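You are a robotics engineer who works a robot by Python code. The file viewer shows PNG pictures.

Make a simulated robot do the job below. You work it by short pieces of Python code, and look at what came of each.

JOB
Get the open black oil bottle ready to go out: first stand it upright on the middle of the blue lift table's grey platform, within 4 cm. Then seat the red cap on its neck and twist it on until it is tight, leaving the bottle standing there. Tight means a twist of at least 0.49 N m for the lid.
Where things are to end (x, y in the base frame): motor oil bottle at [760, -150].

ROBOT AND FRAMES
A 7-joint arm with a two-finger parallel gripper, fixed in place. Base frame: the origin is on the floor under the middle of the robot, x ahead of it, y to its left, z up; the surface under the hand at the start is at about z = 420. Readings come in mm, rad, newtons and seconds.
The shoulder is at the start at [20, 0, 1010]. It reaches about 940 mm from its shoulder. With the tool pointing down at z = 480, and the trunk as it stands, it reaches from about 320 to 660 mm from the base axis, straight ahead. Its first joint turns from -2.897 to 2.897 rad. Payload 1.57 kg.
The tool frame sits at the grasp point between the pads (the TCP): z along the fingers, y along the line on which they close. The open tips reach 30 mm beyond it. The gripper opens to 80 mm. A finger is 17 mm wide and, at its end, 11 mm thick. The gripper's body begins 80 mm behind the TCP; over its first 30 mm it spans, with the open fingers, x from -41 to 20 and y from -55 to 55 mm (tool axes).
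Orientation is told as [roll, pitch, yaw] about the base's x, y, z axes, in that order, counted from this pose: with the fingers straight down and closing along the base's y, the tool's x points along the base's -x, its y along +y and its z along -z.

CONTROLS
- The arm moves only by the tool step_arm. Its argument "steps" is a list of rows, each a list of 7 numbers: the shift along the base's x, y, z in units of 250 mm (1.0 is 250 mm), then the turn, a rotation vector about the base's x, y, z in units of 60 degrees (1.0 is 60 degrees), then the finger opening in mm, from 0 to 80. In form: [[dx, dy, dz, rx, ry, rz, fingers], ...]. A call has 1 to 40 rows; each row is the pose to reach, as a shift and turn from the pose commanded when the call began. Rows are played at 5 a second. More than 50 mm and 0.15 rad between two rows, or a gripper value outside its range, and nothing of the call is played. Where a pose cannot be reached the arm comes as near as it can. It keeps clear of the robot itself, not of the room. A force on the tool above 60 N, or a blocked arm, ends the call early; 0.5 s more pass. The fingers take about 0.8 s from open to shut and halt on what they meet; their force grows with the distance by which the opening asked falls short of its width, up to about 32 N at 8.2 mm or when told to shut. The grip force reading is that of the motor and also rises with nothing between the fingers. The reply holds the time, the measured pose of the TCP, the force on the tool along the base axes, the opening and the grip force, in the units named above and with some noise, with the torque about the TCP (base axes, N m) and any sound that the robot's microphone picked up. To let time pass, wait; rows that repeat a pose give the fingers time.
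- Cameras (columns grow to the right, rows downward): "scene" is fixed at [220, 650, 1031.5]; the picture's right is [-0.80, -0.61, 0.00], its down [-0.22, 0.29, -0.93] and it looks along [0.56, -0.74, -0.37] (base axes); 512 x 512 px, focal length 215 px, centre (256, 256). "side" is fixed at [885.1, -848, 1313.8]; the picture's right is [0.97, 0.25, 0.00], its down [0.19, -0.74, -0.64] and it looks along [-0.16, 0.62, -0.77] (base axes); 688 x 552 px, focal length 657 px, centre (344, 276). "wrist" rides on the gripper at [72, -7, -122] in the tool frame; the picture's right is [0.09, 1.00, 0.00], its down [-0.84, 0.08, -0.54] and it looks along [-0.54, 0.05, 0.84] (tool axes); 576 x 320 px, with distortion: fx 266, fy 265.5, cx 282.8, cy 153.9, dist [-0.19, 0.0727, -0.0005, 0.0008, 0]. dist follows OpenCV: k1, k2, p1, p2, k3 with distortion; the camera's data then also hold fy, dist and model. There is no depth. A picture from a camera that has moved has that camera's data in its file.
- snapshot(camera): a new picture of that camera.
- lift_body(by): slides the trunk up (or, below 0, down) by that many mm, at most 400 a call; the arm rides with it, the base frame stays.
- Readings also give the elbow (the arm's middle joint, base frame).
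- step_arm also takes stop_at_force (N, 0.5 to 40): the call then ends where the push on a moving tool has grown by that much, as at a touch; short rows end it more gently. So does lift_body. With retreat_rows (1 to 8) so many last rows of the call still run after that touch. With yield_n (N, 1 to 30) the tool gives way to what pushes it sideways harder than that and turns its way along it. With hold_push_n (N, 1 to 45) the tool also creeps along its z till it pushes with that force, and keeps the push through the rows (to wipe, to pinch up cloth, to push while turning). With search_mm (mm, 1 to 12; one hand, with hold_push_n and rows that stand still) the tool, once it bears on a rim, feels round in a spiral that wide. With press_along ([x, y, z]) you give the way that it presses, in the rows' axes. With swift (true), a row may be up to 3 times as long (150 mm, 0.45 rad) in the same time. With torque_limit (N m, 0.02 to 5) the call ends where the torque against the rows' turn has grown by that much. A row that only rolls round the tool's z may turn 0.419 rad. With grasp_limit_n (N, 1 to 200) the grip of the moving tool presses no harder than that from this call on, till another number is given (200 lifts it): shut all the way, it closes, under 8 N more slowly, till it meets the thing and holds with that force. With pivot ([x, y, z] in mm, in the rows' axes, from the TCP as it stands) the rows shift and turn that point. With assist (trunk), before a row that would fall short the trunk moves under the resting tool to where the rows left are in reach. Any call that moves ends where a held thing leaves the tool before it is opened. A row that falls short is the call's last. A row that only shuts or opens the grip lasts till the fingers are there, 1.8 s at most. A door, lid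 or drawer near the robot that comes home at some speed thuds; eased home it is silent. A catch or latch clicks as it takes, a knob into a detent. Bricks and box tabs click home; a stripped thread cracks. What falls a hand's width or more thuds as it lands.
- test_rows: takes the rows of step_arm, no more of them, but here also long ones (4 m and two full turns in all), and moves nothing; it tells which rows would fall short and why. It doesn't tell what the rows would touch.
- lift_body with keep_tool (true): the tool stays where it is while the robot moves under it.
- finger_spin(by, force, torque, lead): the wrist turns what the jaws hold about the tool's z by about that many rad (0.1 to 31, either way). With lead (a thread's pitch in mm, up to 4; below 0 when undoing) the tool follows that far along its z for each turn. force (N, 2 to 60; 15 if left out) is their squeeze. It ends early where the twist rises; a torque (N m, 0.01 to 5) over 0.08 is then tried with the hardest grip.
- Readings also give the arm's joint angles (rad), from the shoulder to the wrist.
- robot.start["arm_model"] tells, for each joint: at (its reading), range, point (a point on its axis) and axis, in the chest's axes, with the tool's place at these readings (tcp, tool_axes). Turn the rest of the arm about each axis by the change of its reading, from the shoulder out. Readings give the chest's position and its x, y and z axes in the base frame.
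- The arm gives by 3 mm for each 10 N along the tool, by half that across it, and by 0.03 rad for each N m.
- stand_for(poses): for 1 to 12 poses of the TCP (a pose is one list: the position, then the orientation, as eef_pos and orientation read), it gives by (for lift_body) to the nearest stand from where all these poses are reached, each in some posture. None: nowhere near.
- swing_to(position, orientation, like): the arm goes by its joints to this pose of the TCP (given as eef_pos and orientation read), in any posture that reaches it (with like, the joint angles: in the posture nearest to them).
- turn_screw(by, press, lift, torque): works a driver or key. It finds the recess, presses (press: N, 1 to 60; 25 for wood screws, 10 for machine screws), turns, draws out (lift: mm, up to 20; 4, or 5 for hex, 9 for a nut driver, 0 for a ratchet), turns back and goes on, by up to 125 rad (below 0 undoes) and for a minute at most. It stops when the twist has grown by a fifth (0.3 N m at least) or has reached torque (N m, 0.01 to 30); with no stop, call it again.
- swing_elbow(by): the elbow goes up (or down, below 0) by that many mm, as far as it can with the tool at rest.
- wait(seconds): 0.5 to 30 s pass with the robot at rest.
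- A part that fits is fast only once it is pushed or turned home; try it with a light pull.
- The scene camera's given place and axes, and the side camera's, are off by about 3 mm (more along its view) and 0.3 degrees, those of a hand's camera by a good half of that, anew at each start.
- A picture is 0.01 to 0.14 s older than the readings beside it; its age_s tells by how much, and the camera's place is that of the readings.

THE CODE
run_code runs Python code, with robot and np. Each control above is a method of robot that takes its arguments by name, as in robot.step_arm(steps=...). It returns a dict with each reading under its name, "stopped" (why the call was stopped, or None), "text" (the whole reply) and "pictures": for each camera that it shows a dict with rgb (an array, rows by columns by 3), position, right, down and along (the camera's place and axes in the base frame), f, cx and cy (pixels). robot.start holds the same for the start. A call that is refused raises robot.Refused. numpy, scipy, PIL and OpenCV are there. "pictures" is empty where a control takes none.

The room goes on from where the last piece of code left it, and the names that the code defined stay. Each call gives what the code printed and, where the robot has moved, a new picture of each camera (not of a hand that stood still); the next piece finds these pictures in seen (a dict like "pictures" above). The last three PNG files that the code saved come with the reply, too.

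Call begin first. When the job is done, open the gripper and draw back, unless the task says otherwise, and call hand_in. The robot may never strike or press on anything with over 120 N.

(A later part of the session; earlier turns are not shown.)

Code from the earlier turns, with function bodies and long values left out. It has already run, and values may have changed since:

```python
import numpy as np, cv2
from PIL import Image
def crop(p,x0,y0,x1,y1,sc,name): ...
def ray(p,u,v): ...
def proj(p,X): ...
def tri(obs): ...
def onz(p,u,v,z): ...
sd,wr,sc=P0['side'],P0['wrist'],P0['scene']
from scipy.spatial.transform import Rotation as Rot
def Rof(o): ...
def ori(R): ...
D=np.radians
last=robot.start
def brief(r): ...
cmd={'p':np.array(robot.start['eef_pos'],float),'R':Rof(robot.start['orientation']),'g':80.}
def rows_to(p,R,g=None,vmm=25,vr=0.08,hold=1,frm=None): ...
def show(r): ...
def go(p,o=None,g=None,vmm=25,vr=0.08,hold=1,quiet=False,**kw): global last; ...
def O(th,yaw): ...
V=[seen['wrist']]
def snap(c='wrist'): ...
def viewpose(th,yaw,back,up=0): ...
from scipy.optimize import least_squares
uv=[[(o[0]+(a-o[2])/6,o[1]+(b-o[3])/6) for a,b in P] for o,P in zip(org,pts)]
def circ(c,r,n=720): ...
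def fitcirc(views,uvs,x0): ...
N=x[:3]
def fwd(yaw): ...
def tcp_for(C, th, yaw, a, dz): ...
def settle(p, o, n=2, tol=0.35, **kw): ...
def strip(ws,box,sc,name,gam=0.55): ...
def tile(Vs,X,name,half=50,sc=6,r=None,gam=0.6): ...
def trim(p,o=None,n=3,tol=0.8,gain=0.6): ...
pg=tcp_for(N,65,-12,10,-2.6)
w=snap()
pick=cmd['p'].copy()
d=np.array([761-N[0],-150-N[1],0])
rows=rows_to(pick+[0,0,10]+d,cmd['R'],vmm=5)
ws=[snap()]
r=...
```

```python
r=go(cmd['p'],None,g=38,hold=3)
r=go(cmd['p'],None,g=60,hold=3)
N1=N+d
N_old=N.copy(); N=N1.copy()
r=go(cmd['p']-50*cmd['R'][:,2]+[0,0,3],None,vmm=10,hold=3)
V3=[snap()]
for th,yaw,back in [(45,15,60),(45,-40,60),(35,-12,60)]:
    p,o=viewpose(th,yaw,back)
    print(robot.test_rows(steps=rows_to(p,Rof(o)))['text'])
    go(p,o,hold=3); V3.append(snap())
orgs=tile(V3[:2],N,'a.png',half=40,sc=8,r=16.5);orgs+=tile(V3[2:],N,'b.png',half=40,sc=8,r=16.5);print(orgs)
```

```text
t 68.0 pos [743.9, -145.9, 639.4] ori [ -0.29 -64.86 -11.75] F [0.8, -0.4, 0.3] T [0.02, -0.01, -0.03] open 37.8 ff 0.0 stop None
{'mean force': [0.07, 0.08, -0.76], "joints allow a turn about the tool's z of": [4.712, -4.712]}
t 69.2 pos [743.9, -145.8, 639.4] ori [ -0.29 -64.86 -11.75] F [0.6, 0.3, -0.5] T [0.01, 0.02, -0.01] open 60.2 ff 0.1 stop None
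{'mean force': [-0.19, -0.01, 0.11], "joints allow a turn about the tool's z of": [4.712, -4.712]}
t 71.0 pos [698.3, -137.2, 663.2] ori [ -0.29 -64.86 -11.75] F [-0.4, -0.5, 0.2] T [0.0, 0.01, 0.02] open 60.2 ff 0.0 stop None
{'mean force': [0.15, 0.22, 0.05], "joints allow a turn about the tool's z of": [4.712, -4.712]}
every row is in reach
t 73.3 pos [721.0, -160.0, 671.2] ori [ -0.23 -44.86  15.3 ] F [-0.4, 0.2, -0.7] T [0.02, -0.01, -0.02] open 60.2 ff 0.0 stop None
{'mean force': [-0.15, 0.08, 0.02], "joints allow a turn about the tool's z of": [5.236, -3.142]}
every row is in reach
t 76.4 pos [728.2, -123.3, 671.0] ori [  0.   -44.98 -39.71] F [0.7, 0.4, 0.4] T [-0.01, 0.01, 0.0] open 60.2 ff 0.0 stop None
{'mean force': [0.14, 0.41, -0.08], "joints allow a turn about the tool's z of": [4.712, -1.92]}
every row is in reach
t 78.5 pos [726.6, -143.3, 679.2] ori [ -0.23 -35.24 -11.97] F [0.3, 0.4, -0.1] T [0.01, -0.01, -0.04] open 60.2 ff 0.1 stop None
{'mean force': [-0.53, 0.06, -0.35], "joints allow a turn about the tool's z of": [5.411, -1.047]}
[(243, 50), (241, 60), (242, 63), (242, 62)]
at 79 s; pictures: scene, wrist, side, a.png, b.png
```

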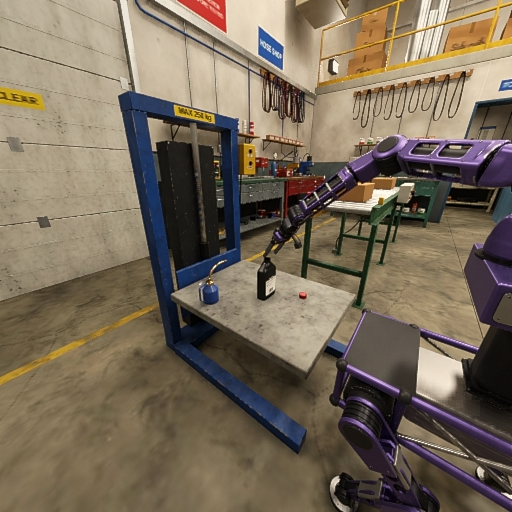

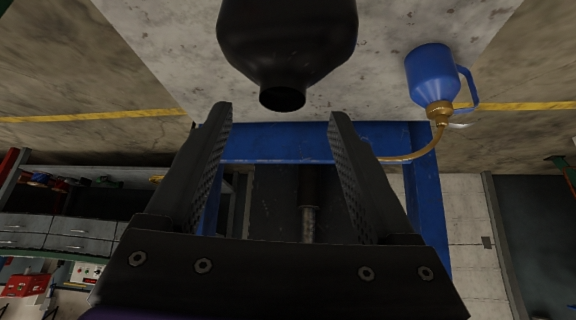

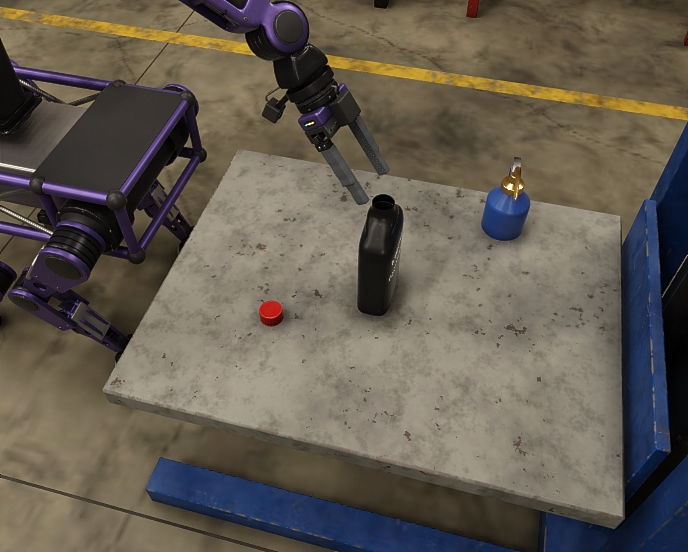

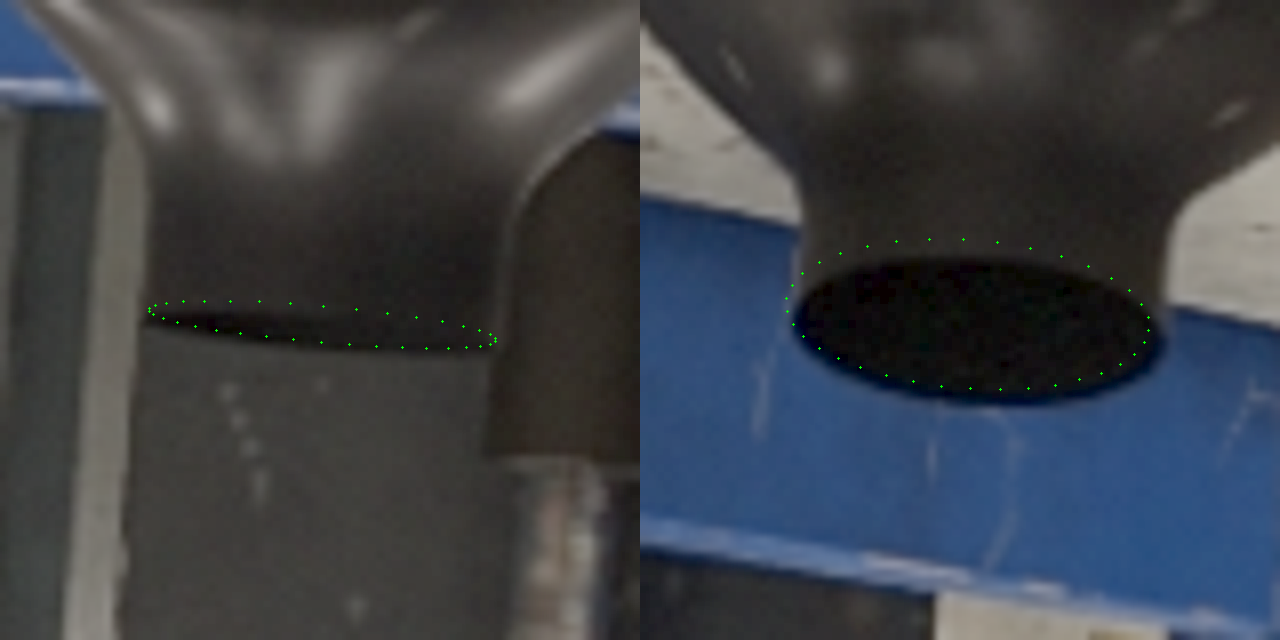

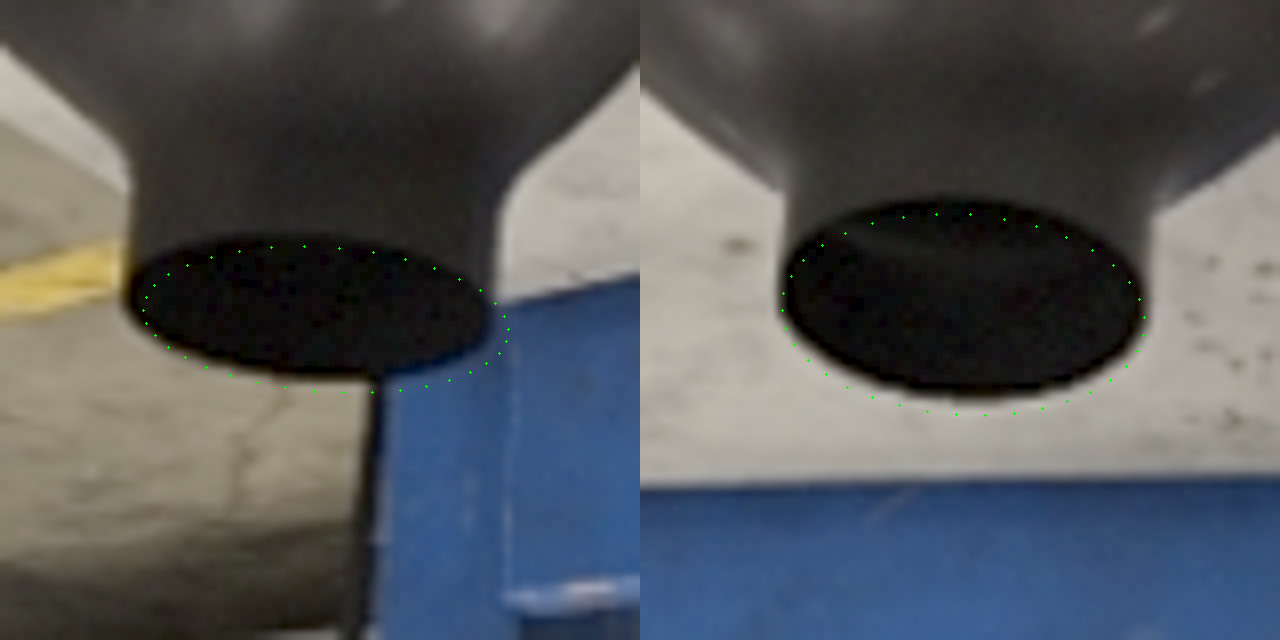

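```python
N=np.array([759.5,-150,629.2])
for th in (35,40,45,50,55):
    ok=[]
    for yaw in range(-70,50,5):
        p=tcp_for(N,th,yaw,7,-5)
        b=robot.stand_for(poses=[list(map(float,p))+O(th,yaw)]).get('by')
        if b is not None: ok.append((yaw,b))
    print(th,ok[:2],ok[-2:])
C=np.array([600.,-249,441])
go([660,-190,690],O(40,-20))
def vp(C,th,yaw,back):
    o=O(th,yaw); return C-Rof(o)[:,2]*back,o
VC=[]
for th,yaw,back in [(25,-22,90),(40,-50,70),(40,5,70),(45,-22,65)]:
    p,o=vp(C,th,yaw,back)
    t=robot.test_rows(steps=rows_to(p,Rof(o)))['text']; print(t)
    if 'every row' not in t: continue
    go(p,o,hold=3); VC.append(snap())
orgs=tile(VC[:2],C,'a.png',half=45,sc=8,gam=1);orgs+=tile(VC[2:],C,'b.png',half=45,sc=8,gam=1);print(orgs)
```

```text
35 [(-50, 0.0), (-45, 0.0)] [(20, 0.0), (25, 0.0)]
40 [(-55, 0.0), (-50, 0.0)] [(25, 0.0), (30, 0.0)]
45 [(-55, 0.0), (-50, 0.0)] [(25, 0.0), (30, 0.0)]
50 [(-55, 0.0), (-50, 0.0)] [(30, 0.0), (35, 0.0)]
55 [(-55, 0.0), (-50, 0.0)] [(30, 0.0), (35, 0.0)]
t 80.0 pos [660.0, -190.1, 689.1] ori [ -0.23 -40.11 -19.77] F [0.0, 0.5, 0.5] T [-0.03, 0.02, 0.0] open 60.2 ff 0.0 stop None
{"joints allow a turn about the tool's z of": [5.236, -5.411]}
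every row is in reach
t 82.2 pos [563.6, -236.8, 523.3] ori [  0.   -25.1  -21.89] F [-0.2, -0.3, 0.3] T [0.0, 0.01, 0.01] open 60.2 ff 0.1 stop None
{'mean force': [0.01, 0.21, -0.12], "joints allow a turn about the tool's z of": [5.236, -5.061]}
every row is in reach
t 84.3 pos [570.5, -215.0, 491.6] ori [  0.23 -39.94 -50.08] F [-0.3, 0.5, -0.1] T [-0.02, 0.02, 0.0] open 60.2 ff 0.0 stop None
{'mean force': [-0.18, 0.42, 0.1], "joints allow a turn about the tool's z of": [4.363, -5.76]}
every row is in reach
t 87.4 pos [555.6, -253.9, 493.7] ori [ -0.17 -39.82   5.04] F [0.0, -0.1, -0.3] T [0.0, 0.01, 0.0] open 60.2 ff 0.2 stop None
{'mean force': [-0.01, 0.34, 0.1], "joints allow a turn about the tool's z of": [5.76, -4.189]}
every row is in reach
t 89.3 pos [555.6, -232.5, 488.0] ori [ -0.06 -44.86 -21.89] F [-0.3, -0.2, 0.6] T [0.0, 0.01, 0.02] open 60.2 ff 0.0 stop None
{'mean force': [0.22, 0.27, 0.01], "joints allow a turn about the tool's z of": [4.538, -4.538]}
[(238, 45), (236, 53), (238, 54), (238, 55)]
at 89 s; pictures: scene, wrist, side, a.png, b.png
```

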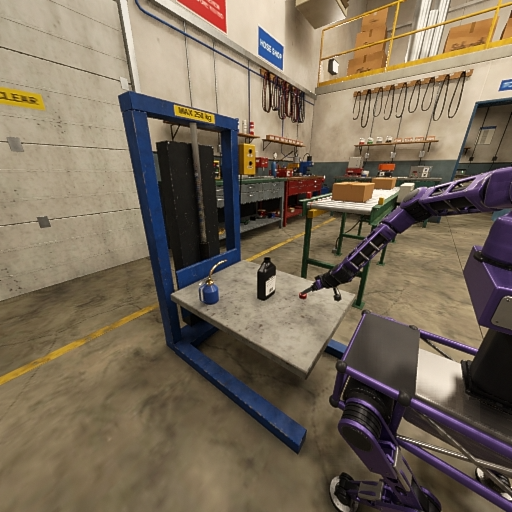

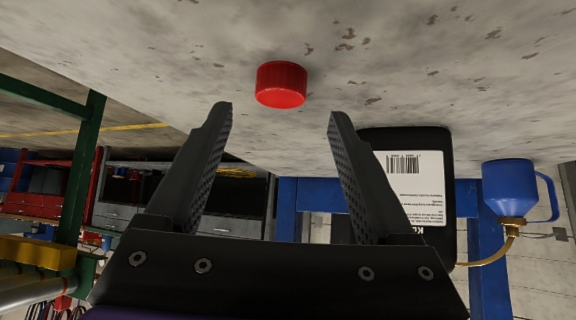

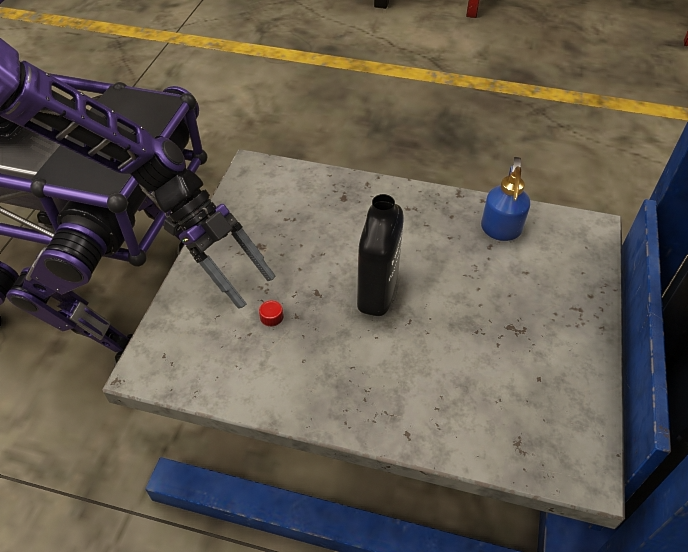

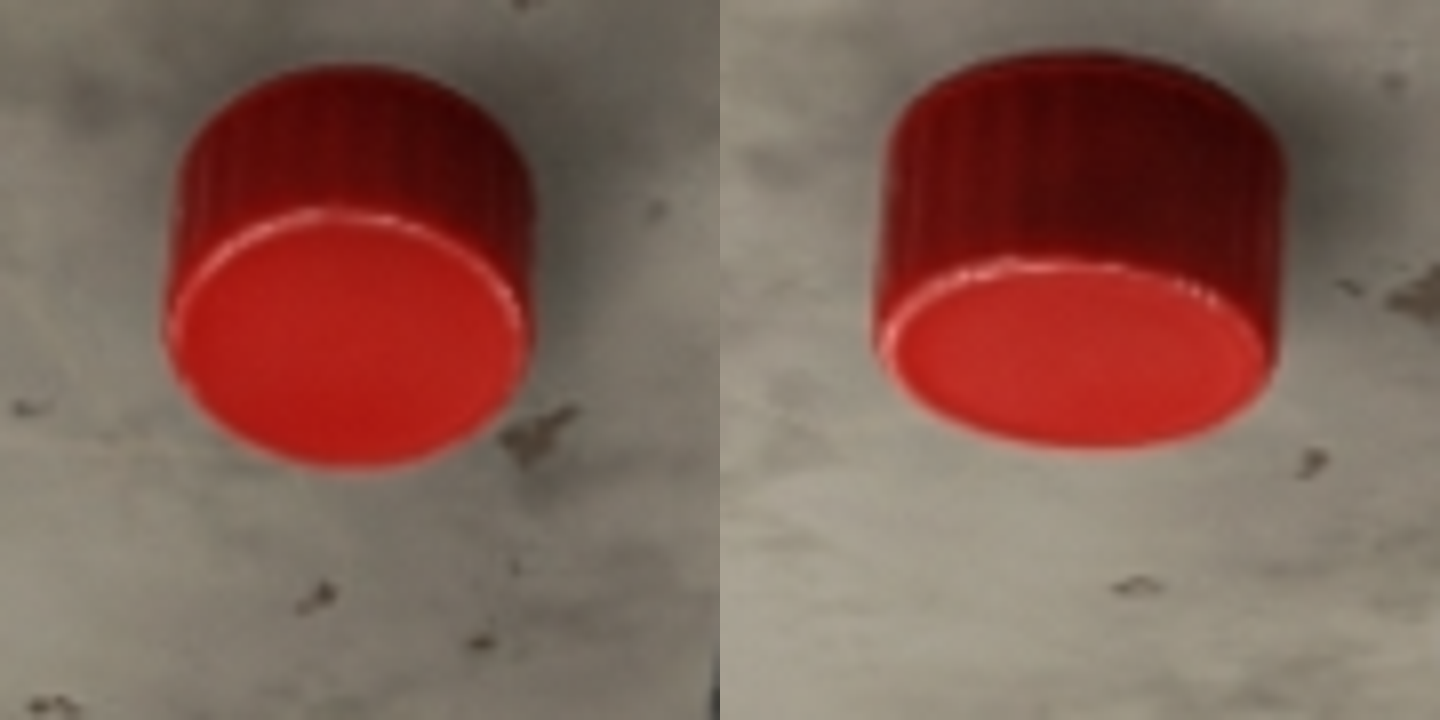

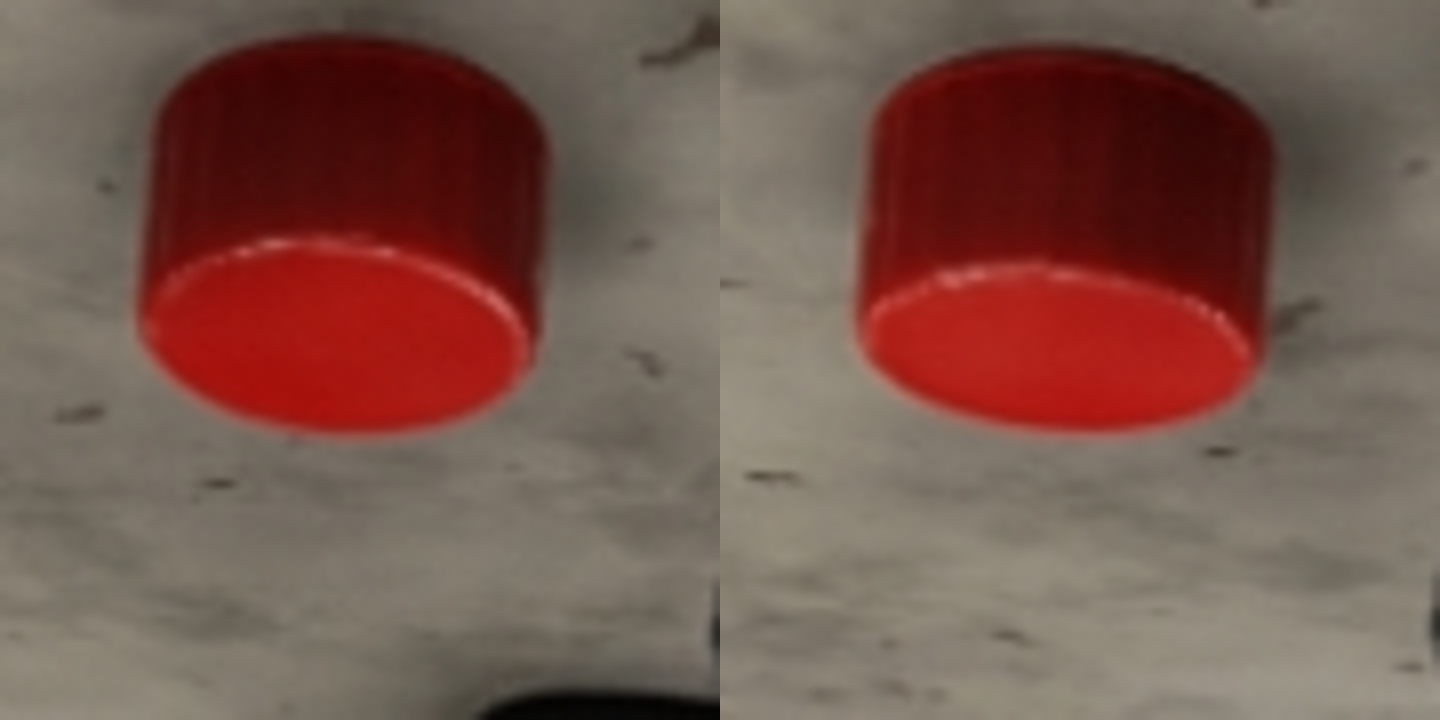

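```python
def redcontour(v,X,half=50,sc=4):
    u,w=proj(v,X)[0]; x0,y0=max(0,int(u)-half),max(0,int(w)-half)
    a=np.array(Image.fromarray(v['rgb']).crop((x0,y0,x0+2*half,y0+2*half)).resize((2*half*sc,2*half*sc),Image.BICUBIC)).astype(float)
    m=((a[...,0]>1.75*a[...,1])&(a[...,0]>30)).astype(np.uint8)
    cs,_=cv2.findContours(m,cv2.RETR_EXTERNAL,cv2.CHAIN_APPROX_NONE)
    c=max(cs,key=cv2.contourArea)[:,0].astype(float)
    return (c[::6]+0.5)/sc+[x0,y0]
def cylres(v,c,top,r,h,ax=np.array([0,0,1.])):
    e1=np.cross(ax,[0,1,0]);e1/=np.linalg.norm(e1);e2=np.cross(ax,e1)
    t=np.linspace(0,2*np.pi,90)[:,None]; ring=np.cos(t)*e1+np.sin(t)*e2
    P=np.vstack([top+(r-1.2)*ring,top-1.2*ax+r*ring,top-h*ax+r*ring])
    q=proj(v,P)*50
    hull=cv2.convexHull(q.astype(np.float32))
    return [cv2.pointPolygonTest(hull,(float(p[0]*50),float(p[1]*50)),True)/50 for p in c]
cs=[redcontour(v,C-[0,0,10]) for v in VC]
def res(x): return np.concatenate([cylres(v,c,x[:3],x[3],x[4]) for v,c in zip(VC,cs)])
s=least_squares(res,[600,-249,440,19,21],diff_step=2e-4,x_scale=1);print(s.x.round(2),np.std(s.fun))
capfit=s.x
for v,c in zip(VC,cs):
    s2=least_squares(lambda x:cylres(v,c,x,capfit[3],capfit[4]),capfit[:3],diff_step=2e-4);print(s2.x.round(1),np.std(s2.fun).round(2))
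```

```text
[ 600.69 -251.47  439.55   19.41   21.84] 0.7597037041889233
[ 598.7 -250.4  439.9] 0.19
[ 601.6 -251.6  439.3] 0.21
[ 601.3 -251.7  439.3] 0.22
[ 600.9 -252.   439.9] 0.19
at 89 s; pictures: none, as the robot has not moved
```

```python
C=capfit[:3].copy()
TH=40
pc=tcp_for(C,TH,-22,8,-11.3);print(pc)
go(pc+np.array([-10,4,22]),O(TH,-22),hold=1)
go(pc+[0,0,2],None,vmm=6,hold=2,stop_at_force=6)
r=trim(pc)
w=snap()
c=redcontour(w,C-[0,0,10],half=60)
s2=least_squares(lambda x:cylres(w,c,x,capfit[3],capfit[4]),capfit[:3],diff_step=2e-4);print(s2.x.round(1),np.std(s2.fun).round(2))
crop(w,200,70,370,170,6,'a.png')
crop(snap('side'),220,260,320,350,8,'b.png')
```

```text
[ 590.23038355 -247.24029078  451.23197143]
t 90.2 pos [579.4, -244.5, 473.0] ori [  0.   -40.05 -21.83] F [-0.2, 0.6, -0.6] T [0.01, -0.01, 0.01] open 60.2 ff 0.1 stop None
{"joints allow a turn about the tool's z of": [4.712, -4.712]}
t 91.7 pos [589.1, -247.1, 452.9] ori [  0.   -40.05 -21.83] F [-0.1, 0.6, 0.6] T [0.02, -0.03, -0.01] open 60.2 ff 0.0 stop None
{'mean force': [0.04, -0.27, 0.26], "joints allow a turn about the tool's z of": [4.712, -4.712]}
t 92.5 pos [590.8, -247.0, 451.0] ori [  0.   -40.05 -21.94] F [0.6, 0.3, 0.4] T [-0.02, 0.01, -0.01] open 60.2 ff 0.1 stop None
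{'mean force': [0.19, 0.06, 0.11], "joints allow a turn about the tool's z of": [4.712, -4.712]}
[ 600.8 -250.9  439.3] 0.31
at 93 s; pictures: scene, wrist, side, a.png, b.png
```

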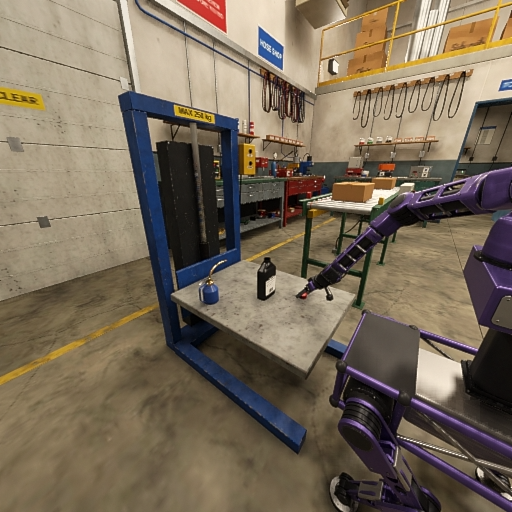

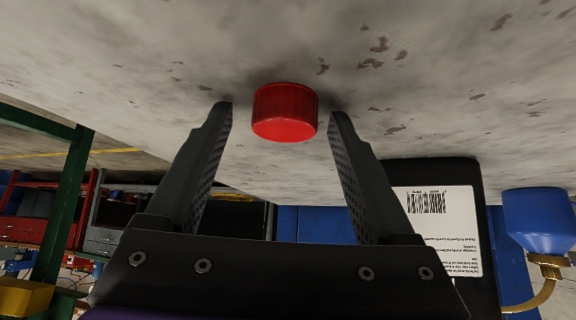

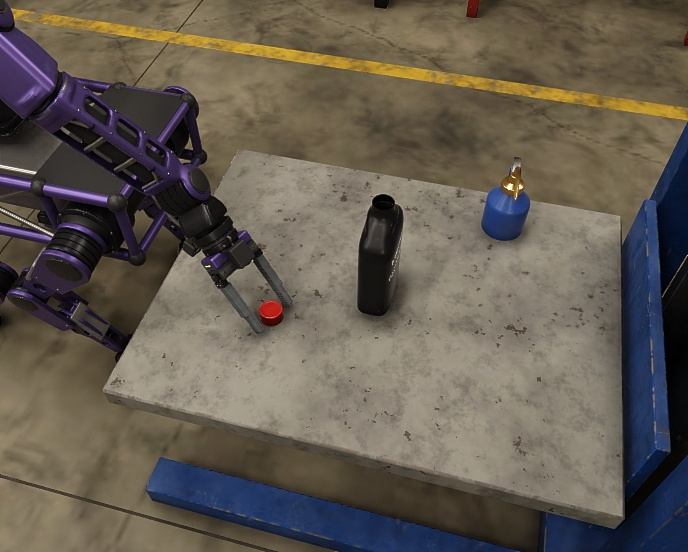

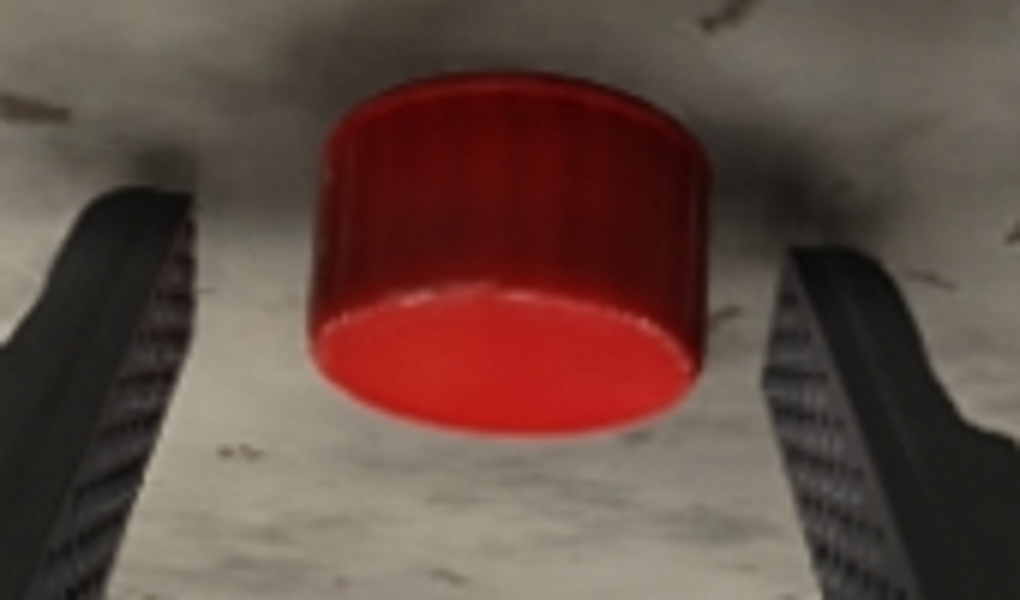

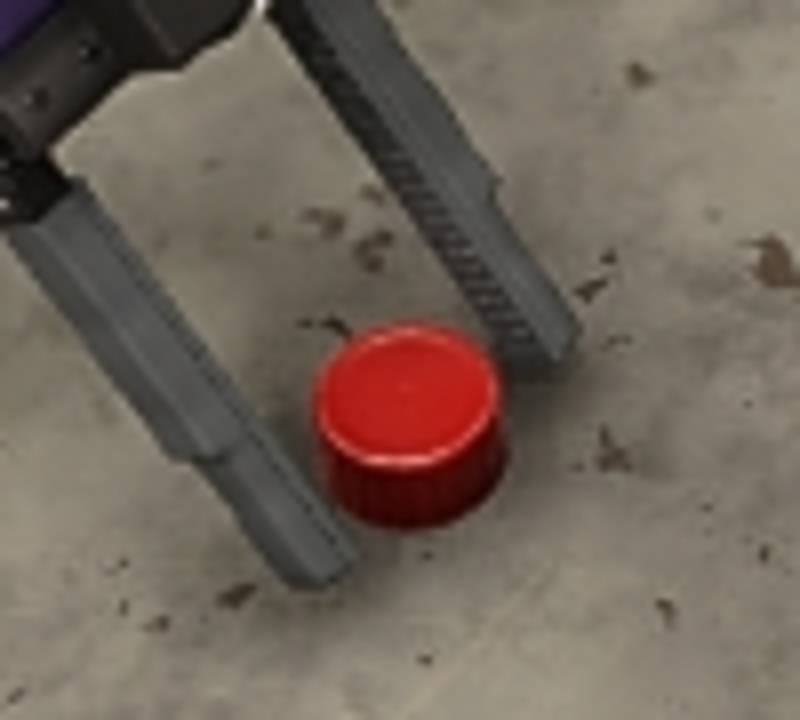

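```python
r=go(cmd['p'],None,g=44,hold=3)
r=go(cmd['p'],None,g=0,hold=4)
wg=snap(); rg=r
r=go(cmd['p']+[0,0,30],None,vmm=6,hold=3)
wl=snap(); rl=r
def capin(w,r,guess,tilt=True):
    c=redcontour(w,guess-[0,0,10],half=60)
    def f(x):
        ax=np.array([x[3]/100,x[4]/100,1]);ax/=np.linalg.norm(ax)
        return cylres(w,c,guess+x[:3]-10,capfit[3],capfit[4],ax)
    s=least_squares(lambda x:f(np.r_[x[:3],x[3:]-10]),[10.]*5,diff_step=1e-2,loss='soft_l1',f_scale=0.3)
    top=guess+s.x[:3]-10
    Rm=Rof(r['orientation'])
    print('top',top.round(1),'tilt deg',np.degrees((s.x[3:]-10)/100).round(1),'rms',np.std(s.fun).round(2),'in tool',(Rm.T@(top-r['eef_pos'])).round(1))
    return top
capin(wg,rg,C);top=capin(wl,rl,C+[0,0,30])
strip([wg,wl],(220,70,350,155),6,'a.png',gam=0.8)
```

```text
t 93.7 pos [590.7, -246.9, 451.0] ori [  0.   -40.05 -21.83] F [-0.3, -1.2, -0.7] T [0.01, -0.03, 0.01] open 44.2 ff 0.1 stop None
{'mean force': [-0.11, 0.01, 0.29], "joints allow a turn about the tool's z of": [4.712, -4.712]}
t 95.1 pos [590.7, -246.9, 451.0] ori [  0.   -40.05 -21.94] F [0.2, 0.8, -0.5] T [-0.04, -0.03, -0.01] open 38.4 ff 32.5 stop None
{'mean force': [-0.03, 0.15, 0.11], "joints allow a turn about the tool's z of": [4.712, -4.712]}
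t 96.8 pos [589.7, -247.6, 482.5] ori [  0.   -40.05 -21.83] F [1.1, 1.1, 0.0] T [-0.01, -0.04, -0.01] open 38.4 ff 31.7 stop None
{'mean force': [0.03, -0.13, -0.22], "joints allow a turn about the tool's z of": [4.887, -4.712]}
top [ 599.9 -252.9  439.5] tilt deg [-0.5  0.4] rms 0.78 in tool [-0.8 -2.1 15.8]
top [ 600.3 -251.6  470.4] tilt deg [0.  0.5] rms 0.68 in tool [-0.9  0.2 16.5]
at 97 s; pictures: scene, wrist, side, a.png
```

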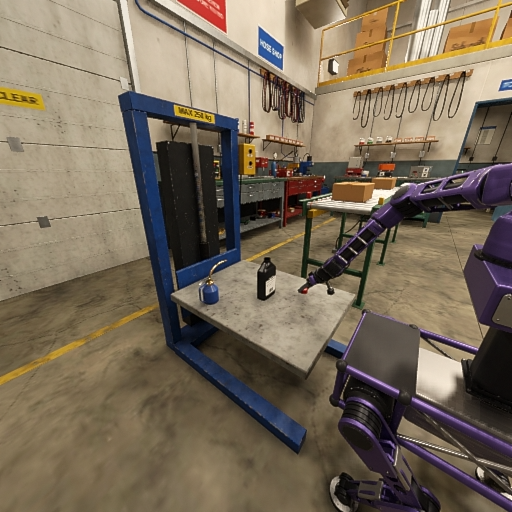

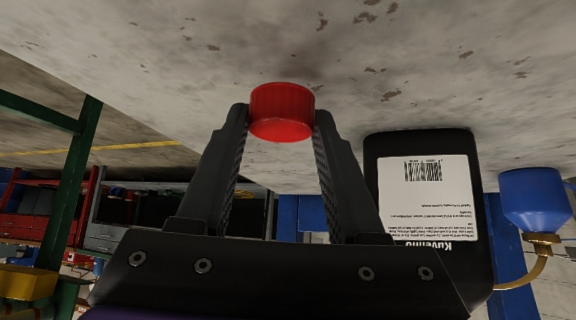

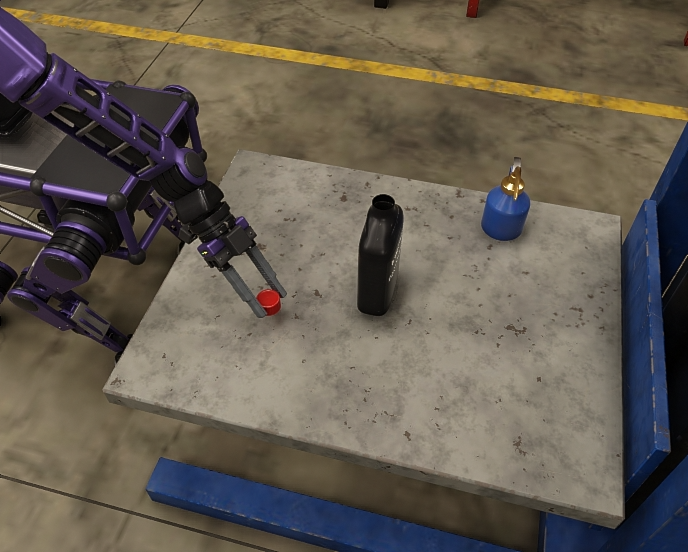

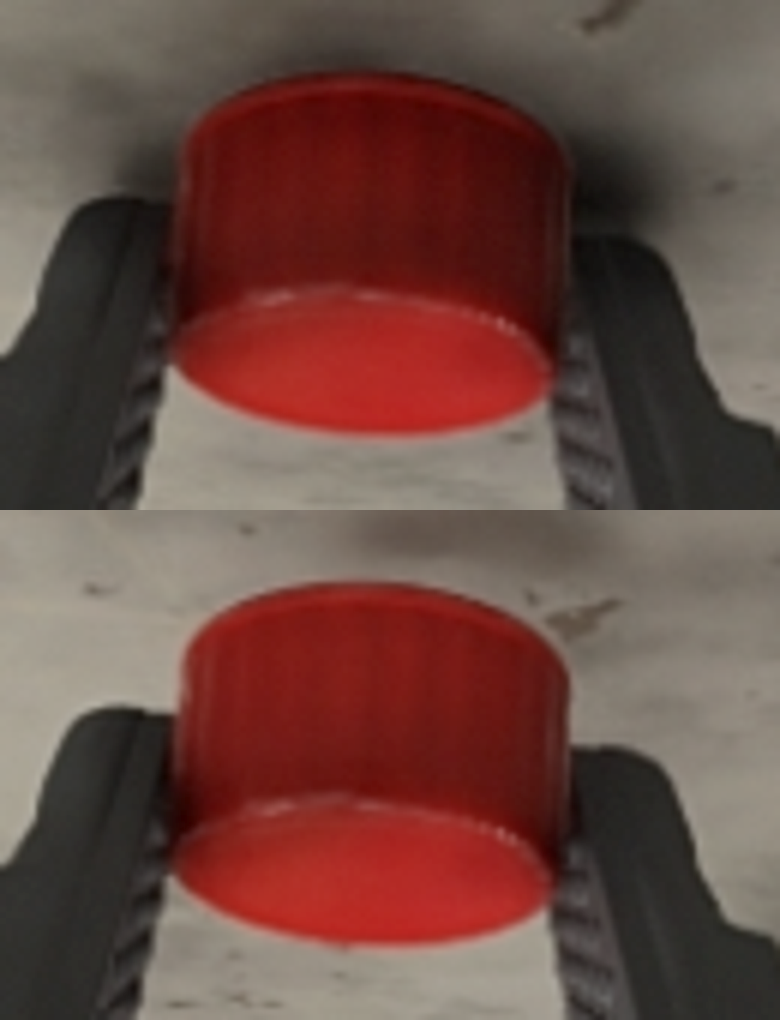

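```python
for w,r in((wg,rg),(wl,rl)):
    Rm=Rof(r['orientation']);print((Rm.T@(w['position']-r['eef_pos'])).round(2),(Rm.T@w['along']).round(4))
def capin(w,r,guess):
    c=redcontour(w,guess-[0,0,10],half=60)
    from scipy.optimize import minimize
    def cost(x):
        e=np.array(cylres(w,c,guess+x,capfit[3],capfit[4])); return np.sum(np.log1p((e/0.35)**2))
    s=minimize(cost,[0,0,0],method='Nelder-Mead',options=dict(initial_simplex=np.vstack([np.zeros(3),np.eye(3)*1.5]),xatol=0.02,fatol=0.02))
    top=guess+s.x; Rm=Rof(r['orientation'])
    print('top',top.round(1),'cost',round(s.fun/len(c),2),'in tool',(Rm.T@(top-r['eef_pos'])).round(1))
    return top,Rm.T@(top-r['eef_pos'])
_,t1=capin(wg,rg,C);_,t2=capin(wl,rl,C+[0,0,31])
capT=(t1+t2)/2
def tcp_cap(top,yaw,th=None): return np.array(top)-Rof(O(TH if th is None else th,yaw))@capT
go([600,-240,600],None,hold=0)
go([640,-205,700],O(TH,-5),hold=0)
YAW=20
p=tcp_cap(N+[0,0,22+20],YAW);print(p)
print(robot.test_rows(steps=rows_to(p,Rof(O(TH,YAW))))['text'])
go(p+[0,0,12],O(TH,YAW),vmm=15,hold=1)
r=go(p,None,vmm=6,hold=3); print(r['joint angles'])
w=snap()
print(tile([w],N+[0,0,12],'a.png',half=55,sc=8,gam=0.7))
```

```text
[  72.26   -7.89 -121.22] [-0.5401  0.0529  0.84  ]
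[  72.57   -5.21 -120.7 ] [-0.5408  0.0495  0.8397]
top [ 599.2 -252.7  439.8] cost 0.87 in tool [-0.6 -2.2 15. ]
top [ 600.2 -251.7  470.5] cost 0.64 in tool [-0.9  0.1 16.4]
t 98.3 pos [598.7, -243.2, 599.9] ori [  0.   -40.05 -21.94] F [0.9, -0.8, -0.8] T [-0.01, 0.01, 0.04] open 38.4 ff 32.0 stop None
{"joints allow a turn about the tool's z of": [5.061, -5.061]}
t 99.7 pos [640.2, -205.5, 698.0] ori [ -0.06 -40.11  -4.53] F [-0.3, 0.2, -0.5] T [0.0, -0.03, 0.0] open 38.4 ff 31.9 stop None
{"joints allow a turn about the tool's z of": [5.585, -4.887]}
[ 749.11424205 -152.65291193  682.7933425 ]
every row is in reach
t 102.1 pos [749.3, -153.7, 694.1] ori [ -0.34 -40.11  20.28] F [0.7, 0.1, 0.1] T [0.01, 0.0, 0.03] open 38.4 ff 31.4 stop None
{"joints allow a turn about the tool's z of": [4.712, -2.618]}
t 103.2 pos [747.1, -153.3, 682.6] ori [ -0.34 -40.11  20.28] F [-0.1, -0.7, -0.1] T [-0.01, 0.0, 0.01] open 38.4 ff 32.1 stop None
{'mean force': [0.03, 0.19, -0.17], "joints allow a turn about the tool's z of": [4.712, -2.618]}
[0.52, 1.349, 0.374, 1.061, 0.529, 0.305, -1.347]
[(229, 32)]
at 103 s; pictures: scene, wrist, side, a.png
```

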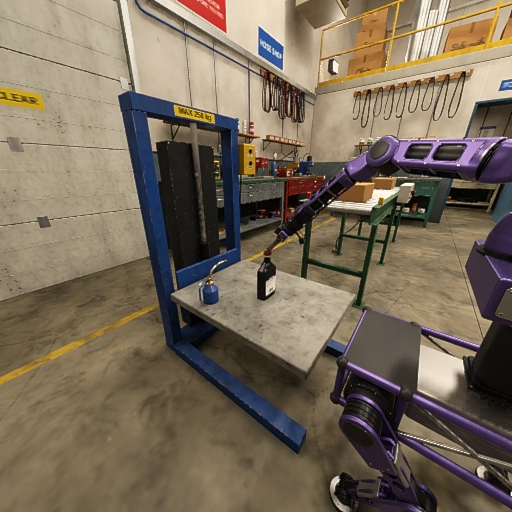

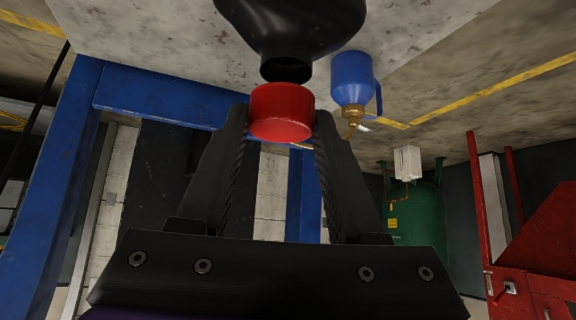

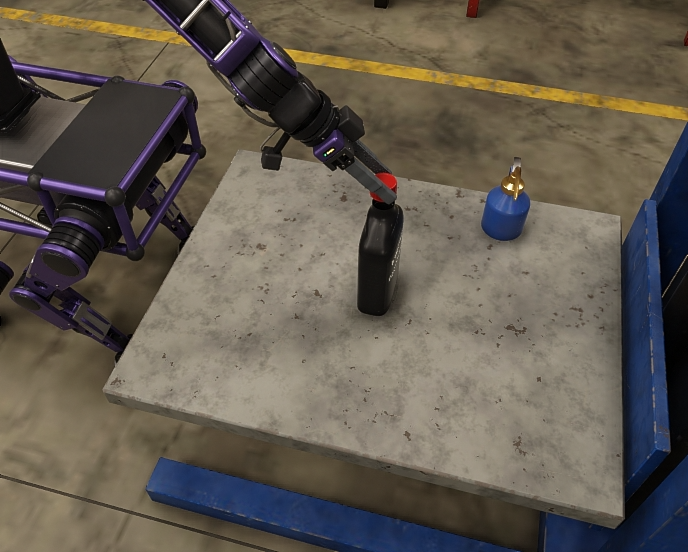

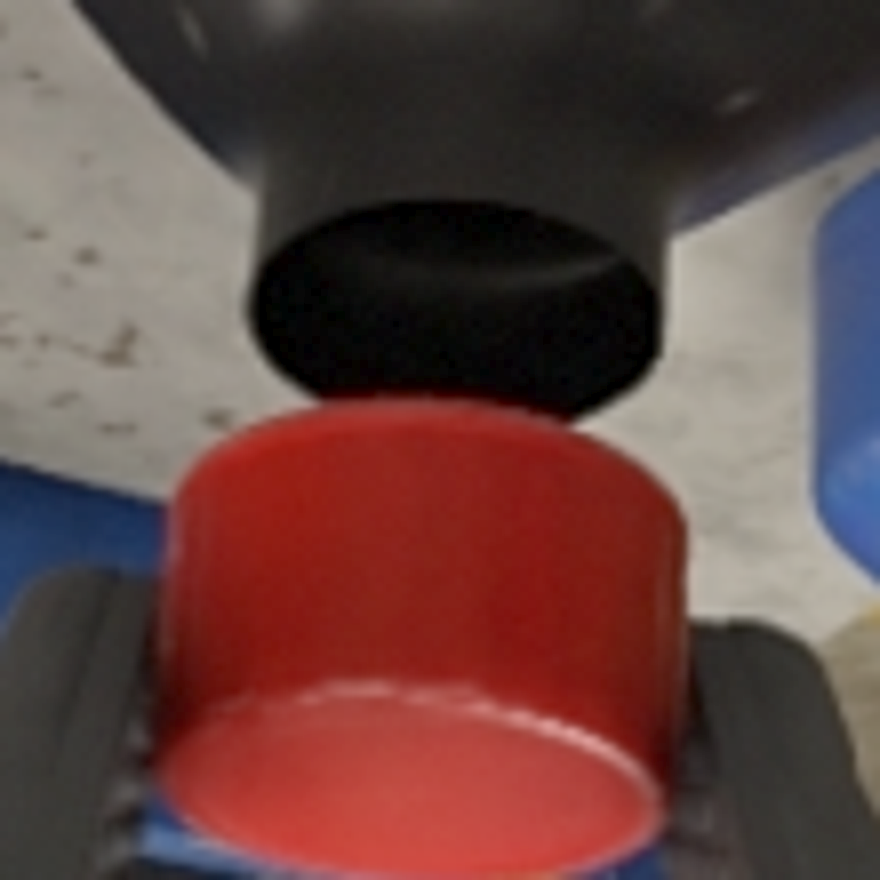

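```python
poses={'V':[([599.9,-215.3,739.7],[0,-35.01,-10.2]),([699.6,-191.2,703.8],[-0.06,-34.84,-44.63]),([684.8,-235.2,703.0],[-0.4,-34.84,10.31]),([664.9,-216.5,683.0],[-0.34,-54.89,-9.51])],
'V3':[([698.3,-137.2,663.2],[-0.29,-64.86,-11.75]),([721.0,-160.0,671.2],[-0.23,-44.86,15.3]),([728.2,-123.3,671.0],[0,-44.98,-39.71]),([726.6,-143.3,679.2],[-0.23,-35.24,-11.97])],
'VC':[([563.6,-236.8,523.3],[0,-25.1,-21.89]),([570.5,-215.0,491.6],[0.23,-39.94,-50.08]),([555.6,-253.9,493.7],[-0.17,-39.82,5.04]),([555.6,-232.5,488.0],[-0.06,-44.86,-21.89])]}
M=[];Q=[]
for vs,ps in ((V,poses['V']),(V3,poses['V3']),(VC,poses['VC'])):
    for v,(p,o) in zip(vs,ps):
        Rm=Rof(D(o)); M.append(Rm.T@(v['position']-p)); Q.append(Rm.T@np.stack([v['right'],v['down'],v['along']],1))
print(np.round(M,1)); Mm=np.mean(M,0); Qm=Rot.from_matrix(Q).mean().as_matrix(); print(Mm,Qm.round(4))
def recam(v,p,o):
    Rm=Rof(o);A=Rm@Qm; u=dict(v);u.update(position=np.array(p)+Rm@Mm,right=A[:,0],down=A[:,1],along=A[:,2]);return u
Vn=[recam(v,p,D(o)) for v,(p,o) in zip(V,poses['V'])]
print(fitcirc(Vn,uv,[733,-228,629,16.5]))
o3=[(243,50),(241,60),(242,63),(242,62)]
p3=[[(143,319),(494,347),(320,310),(320,352)],[(790-640,322),(1168-640,340),(975-640,256),(985-640,405)],[(124,295),(494,322),(305,234),(315,379)],[(779-640,297),(1148-640,305),(962-640,196),(968-640,401)]]
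uv3=[[(o[0]+a/8,o[1]+b/8) for a,b in P] for o,P in zip(o3,p3)]
V3n=[recam(v,p,D(o)) for v,(p,o) in zip(V3,poses['V3'])]
print('given',fitcirc(V3,uv3,[760,-150,629,16.5]))
print('eef',fitcirc(V3n,uv3,[760,-150,629,16.5]))
VCn=[recam(v,p,D(o)) for v,(p,o) in zip(VC,poses['VC'])]
s=least_squares(lambda x:np.concatenate([cylres(v,c,x[:3],x[3],x[4]) for v,c in zip(VCn,cs)]),capfit,diff_step=2e-4);print(s.x.round(2),np.std(s.fun))
```

```text
[[  72.5   -5.6 -122.1]
 [  73.1   -6.8 -121.9]
 [  71.    -6.5 -121.8]
 [  71.8   -5.  -122.4]
 [  71.1   -6.  -121.3]
 [  71.5   -7.1 -123.7]
 [  72.5   -6.  -121.1]
 [  72.1   -6.1 -121.1]
 [  73.7   -5.8 -121.7]
 [  70.7   -4.8 -122.2]
 [  73.    -6.1 -122.2]
 [  72.4   -5.8 -121.1]]
[  72.09824019   -5.97397848 -121.87407354] [[ 9.210e-02 -8.369e-01 -5.395e-01]
 [ 9.958e-01  7.710e-02  5.040e-02]
 [-6.000e-04 -5.418e-01  8.405e-01]]
(array([ 732.93, -228.1 ,  629.01,   16.56]), array([-0.02, -0.41,  0.02, -0.04, -0.66,  0.76, -0.82,  0.68, -0.59,
        0.63,  1.15, -1.26,  0.74, -0.28, -0.66,  0.09]))
given (array([ 757.91, -149.47,  630.35,   16.71]), array([-0.02, -0.36,  0.63,  0.11,  1.38,  0.1 , -2.31,  1.75,  0.09,
       -0.25,  1.2 , -1.71, -0.24, -0.25,  0.74, -1.15]))
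eef (array([ 758.36, -149.5 ,  629.76,   16.66]), array([ 0.12,  0.11,  1.01, -0.18, -0.34,  0.99, -0.65,  0.27, -0.1 ,
       -0.09, -0.21, -0.38,  0.67, -0.71, -0.48,  0.22]))
[ 600.27 -251.46  440.02   19.31   22.  ] 1.0477555911849274
at 103 s; pictures: none, as the robot has not moved
```

```python
N=np.array([758.3,-149.6,629.4])
r=robot.wait(seconds=0.5);show(r)
wn=recam(w,r['eef_pos'],r['orientation'])
top,tt=capin(wn,r,np.array(r['eef_pos'])+Rof(r['orientation'])@capT)
U=[(229+a/8,32+b/8) for a,b in [(250,310),(664,332),(450,199),(320,226),(590,228),(290,377),(630,392)]]
def res(x,z=None):
    c=np.array([x[0],x[1],x[2] if z is None else z]); q=proj(wn,circ(c,16.6,3000)); cc=proj(wn,c)[0];out=[]
    for u in U:
        d=np.linalg.norm(q-u,axis=1); i=d.argmin(); out.append(d[i]*np.sign(np.linalg.norm(np.array(u)-cc)-np.linalg.norm(q[i]-cc)))
    return out
s=least_squares(res,N,diff_step=1e-4);print('neck free',s.x.round(1),np.round(s.fun,2))
s=least_squares(lambda x:res(x,629.4),N[:2],diff_step=1e-4);print('neck z fixed',s.x.round(1),np.round(s.fun,2))
# side camera, mean of several pictures; remove its offset with the first neck place
def sidemean(n=4):
    ps=[snap('side') for i in range(n)]; p=dict(ps[0]); p['rgb']=np.mean([q['rgb'] for q in ps],0).astype(np.uint8); return p
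S=sidemean()
def overlay(v,items,box,sc,name,gam=0.6):
    a=np.array(Image.fromarray(v['rgb']).crop(box).resize(((box[2]-box[0])*sc,(box[3]-box[1])*sc),Image.BICUBIC)).astype(float)
    a=(255*(a/255)**gam).astype(np.uint8).copy()
    for P,col,off in items:
        for q in proj(v,P)+off: cv2.circle(a,(int((q[0]-box[0])*sc),int((q[1]-box[1])*sc)),2,col,-1)
    Image.fromarray(a).save(name)
off=np.array([240+682/6,200+218/6])-proj(sd,N_old)[0];print(off)
overlay(S,[(circ(N,16.6,25),(0,255,0),off),(circ(top,19,25),(0,255,255),off)],(355,160,415,230),14,'a.png')
overlay(seen['side'] if False else S,[],(355,160,415,230),14,'b.png')
```

```text
t 103.7 pos [747.2, -153.3, 682.8] ori [ -0.34 -40.11  20.28] F [0.1, -0.4, 0.4] T [0.0, 0.03, -0.01] open 38.4 ff 31.6 stop None
{'mean force': [-0.11, 0.21, -0.16]}
top [ 756.2 -150.8  672.5] cost 0.97 in tool [-0.5 -0.7 13.9]
neck free [ 757.8 -149.   630. ] [ 0.28 -0.14 -0.14 -0.35  0.41 -0.11 -0.01]
neck z fixed [ 758.5 -148.7] [ 0.43  0.01 -0.11 -0.29  0.46  0.03  0.14]
[ 2.75114966 -4.24925751]
at 104 s; pictures: scene, wrist, side, a.png, b.png
```

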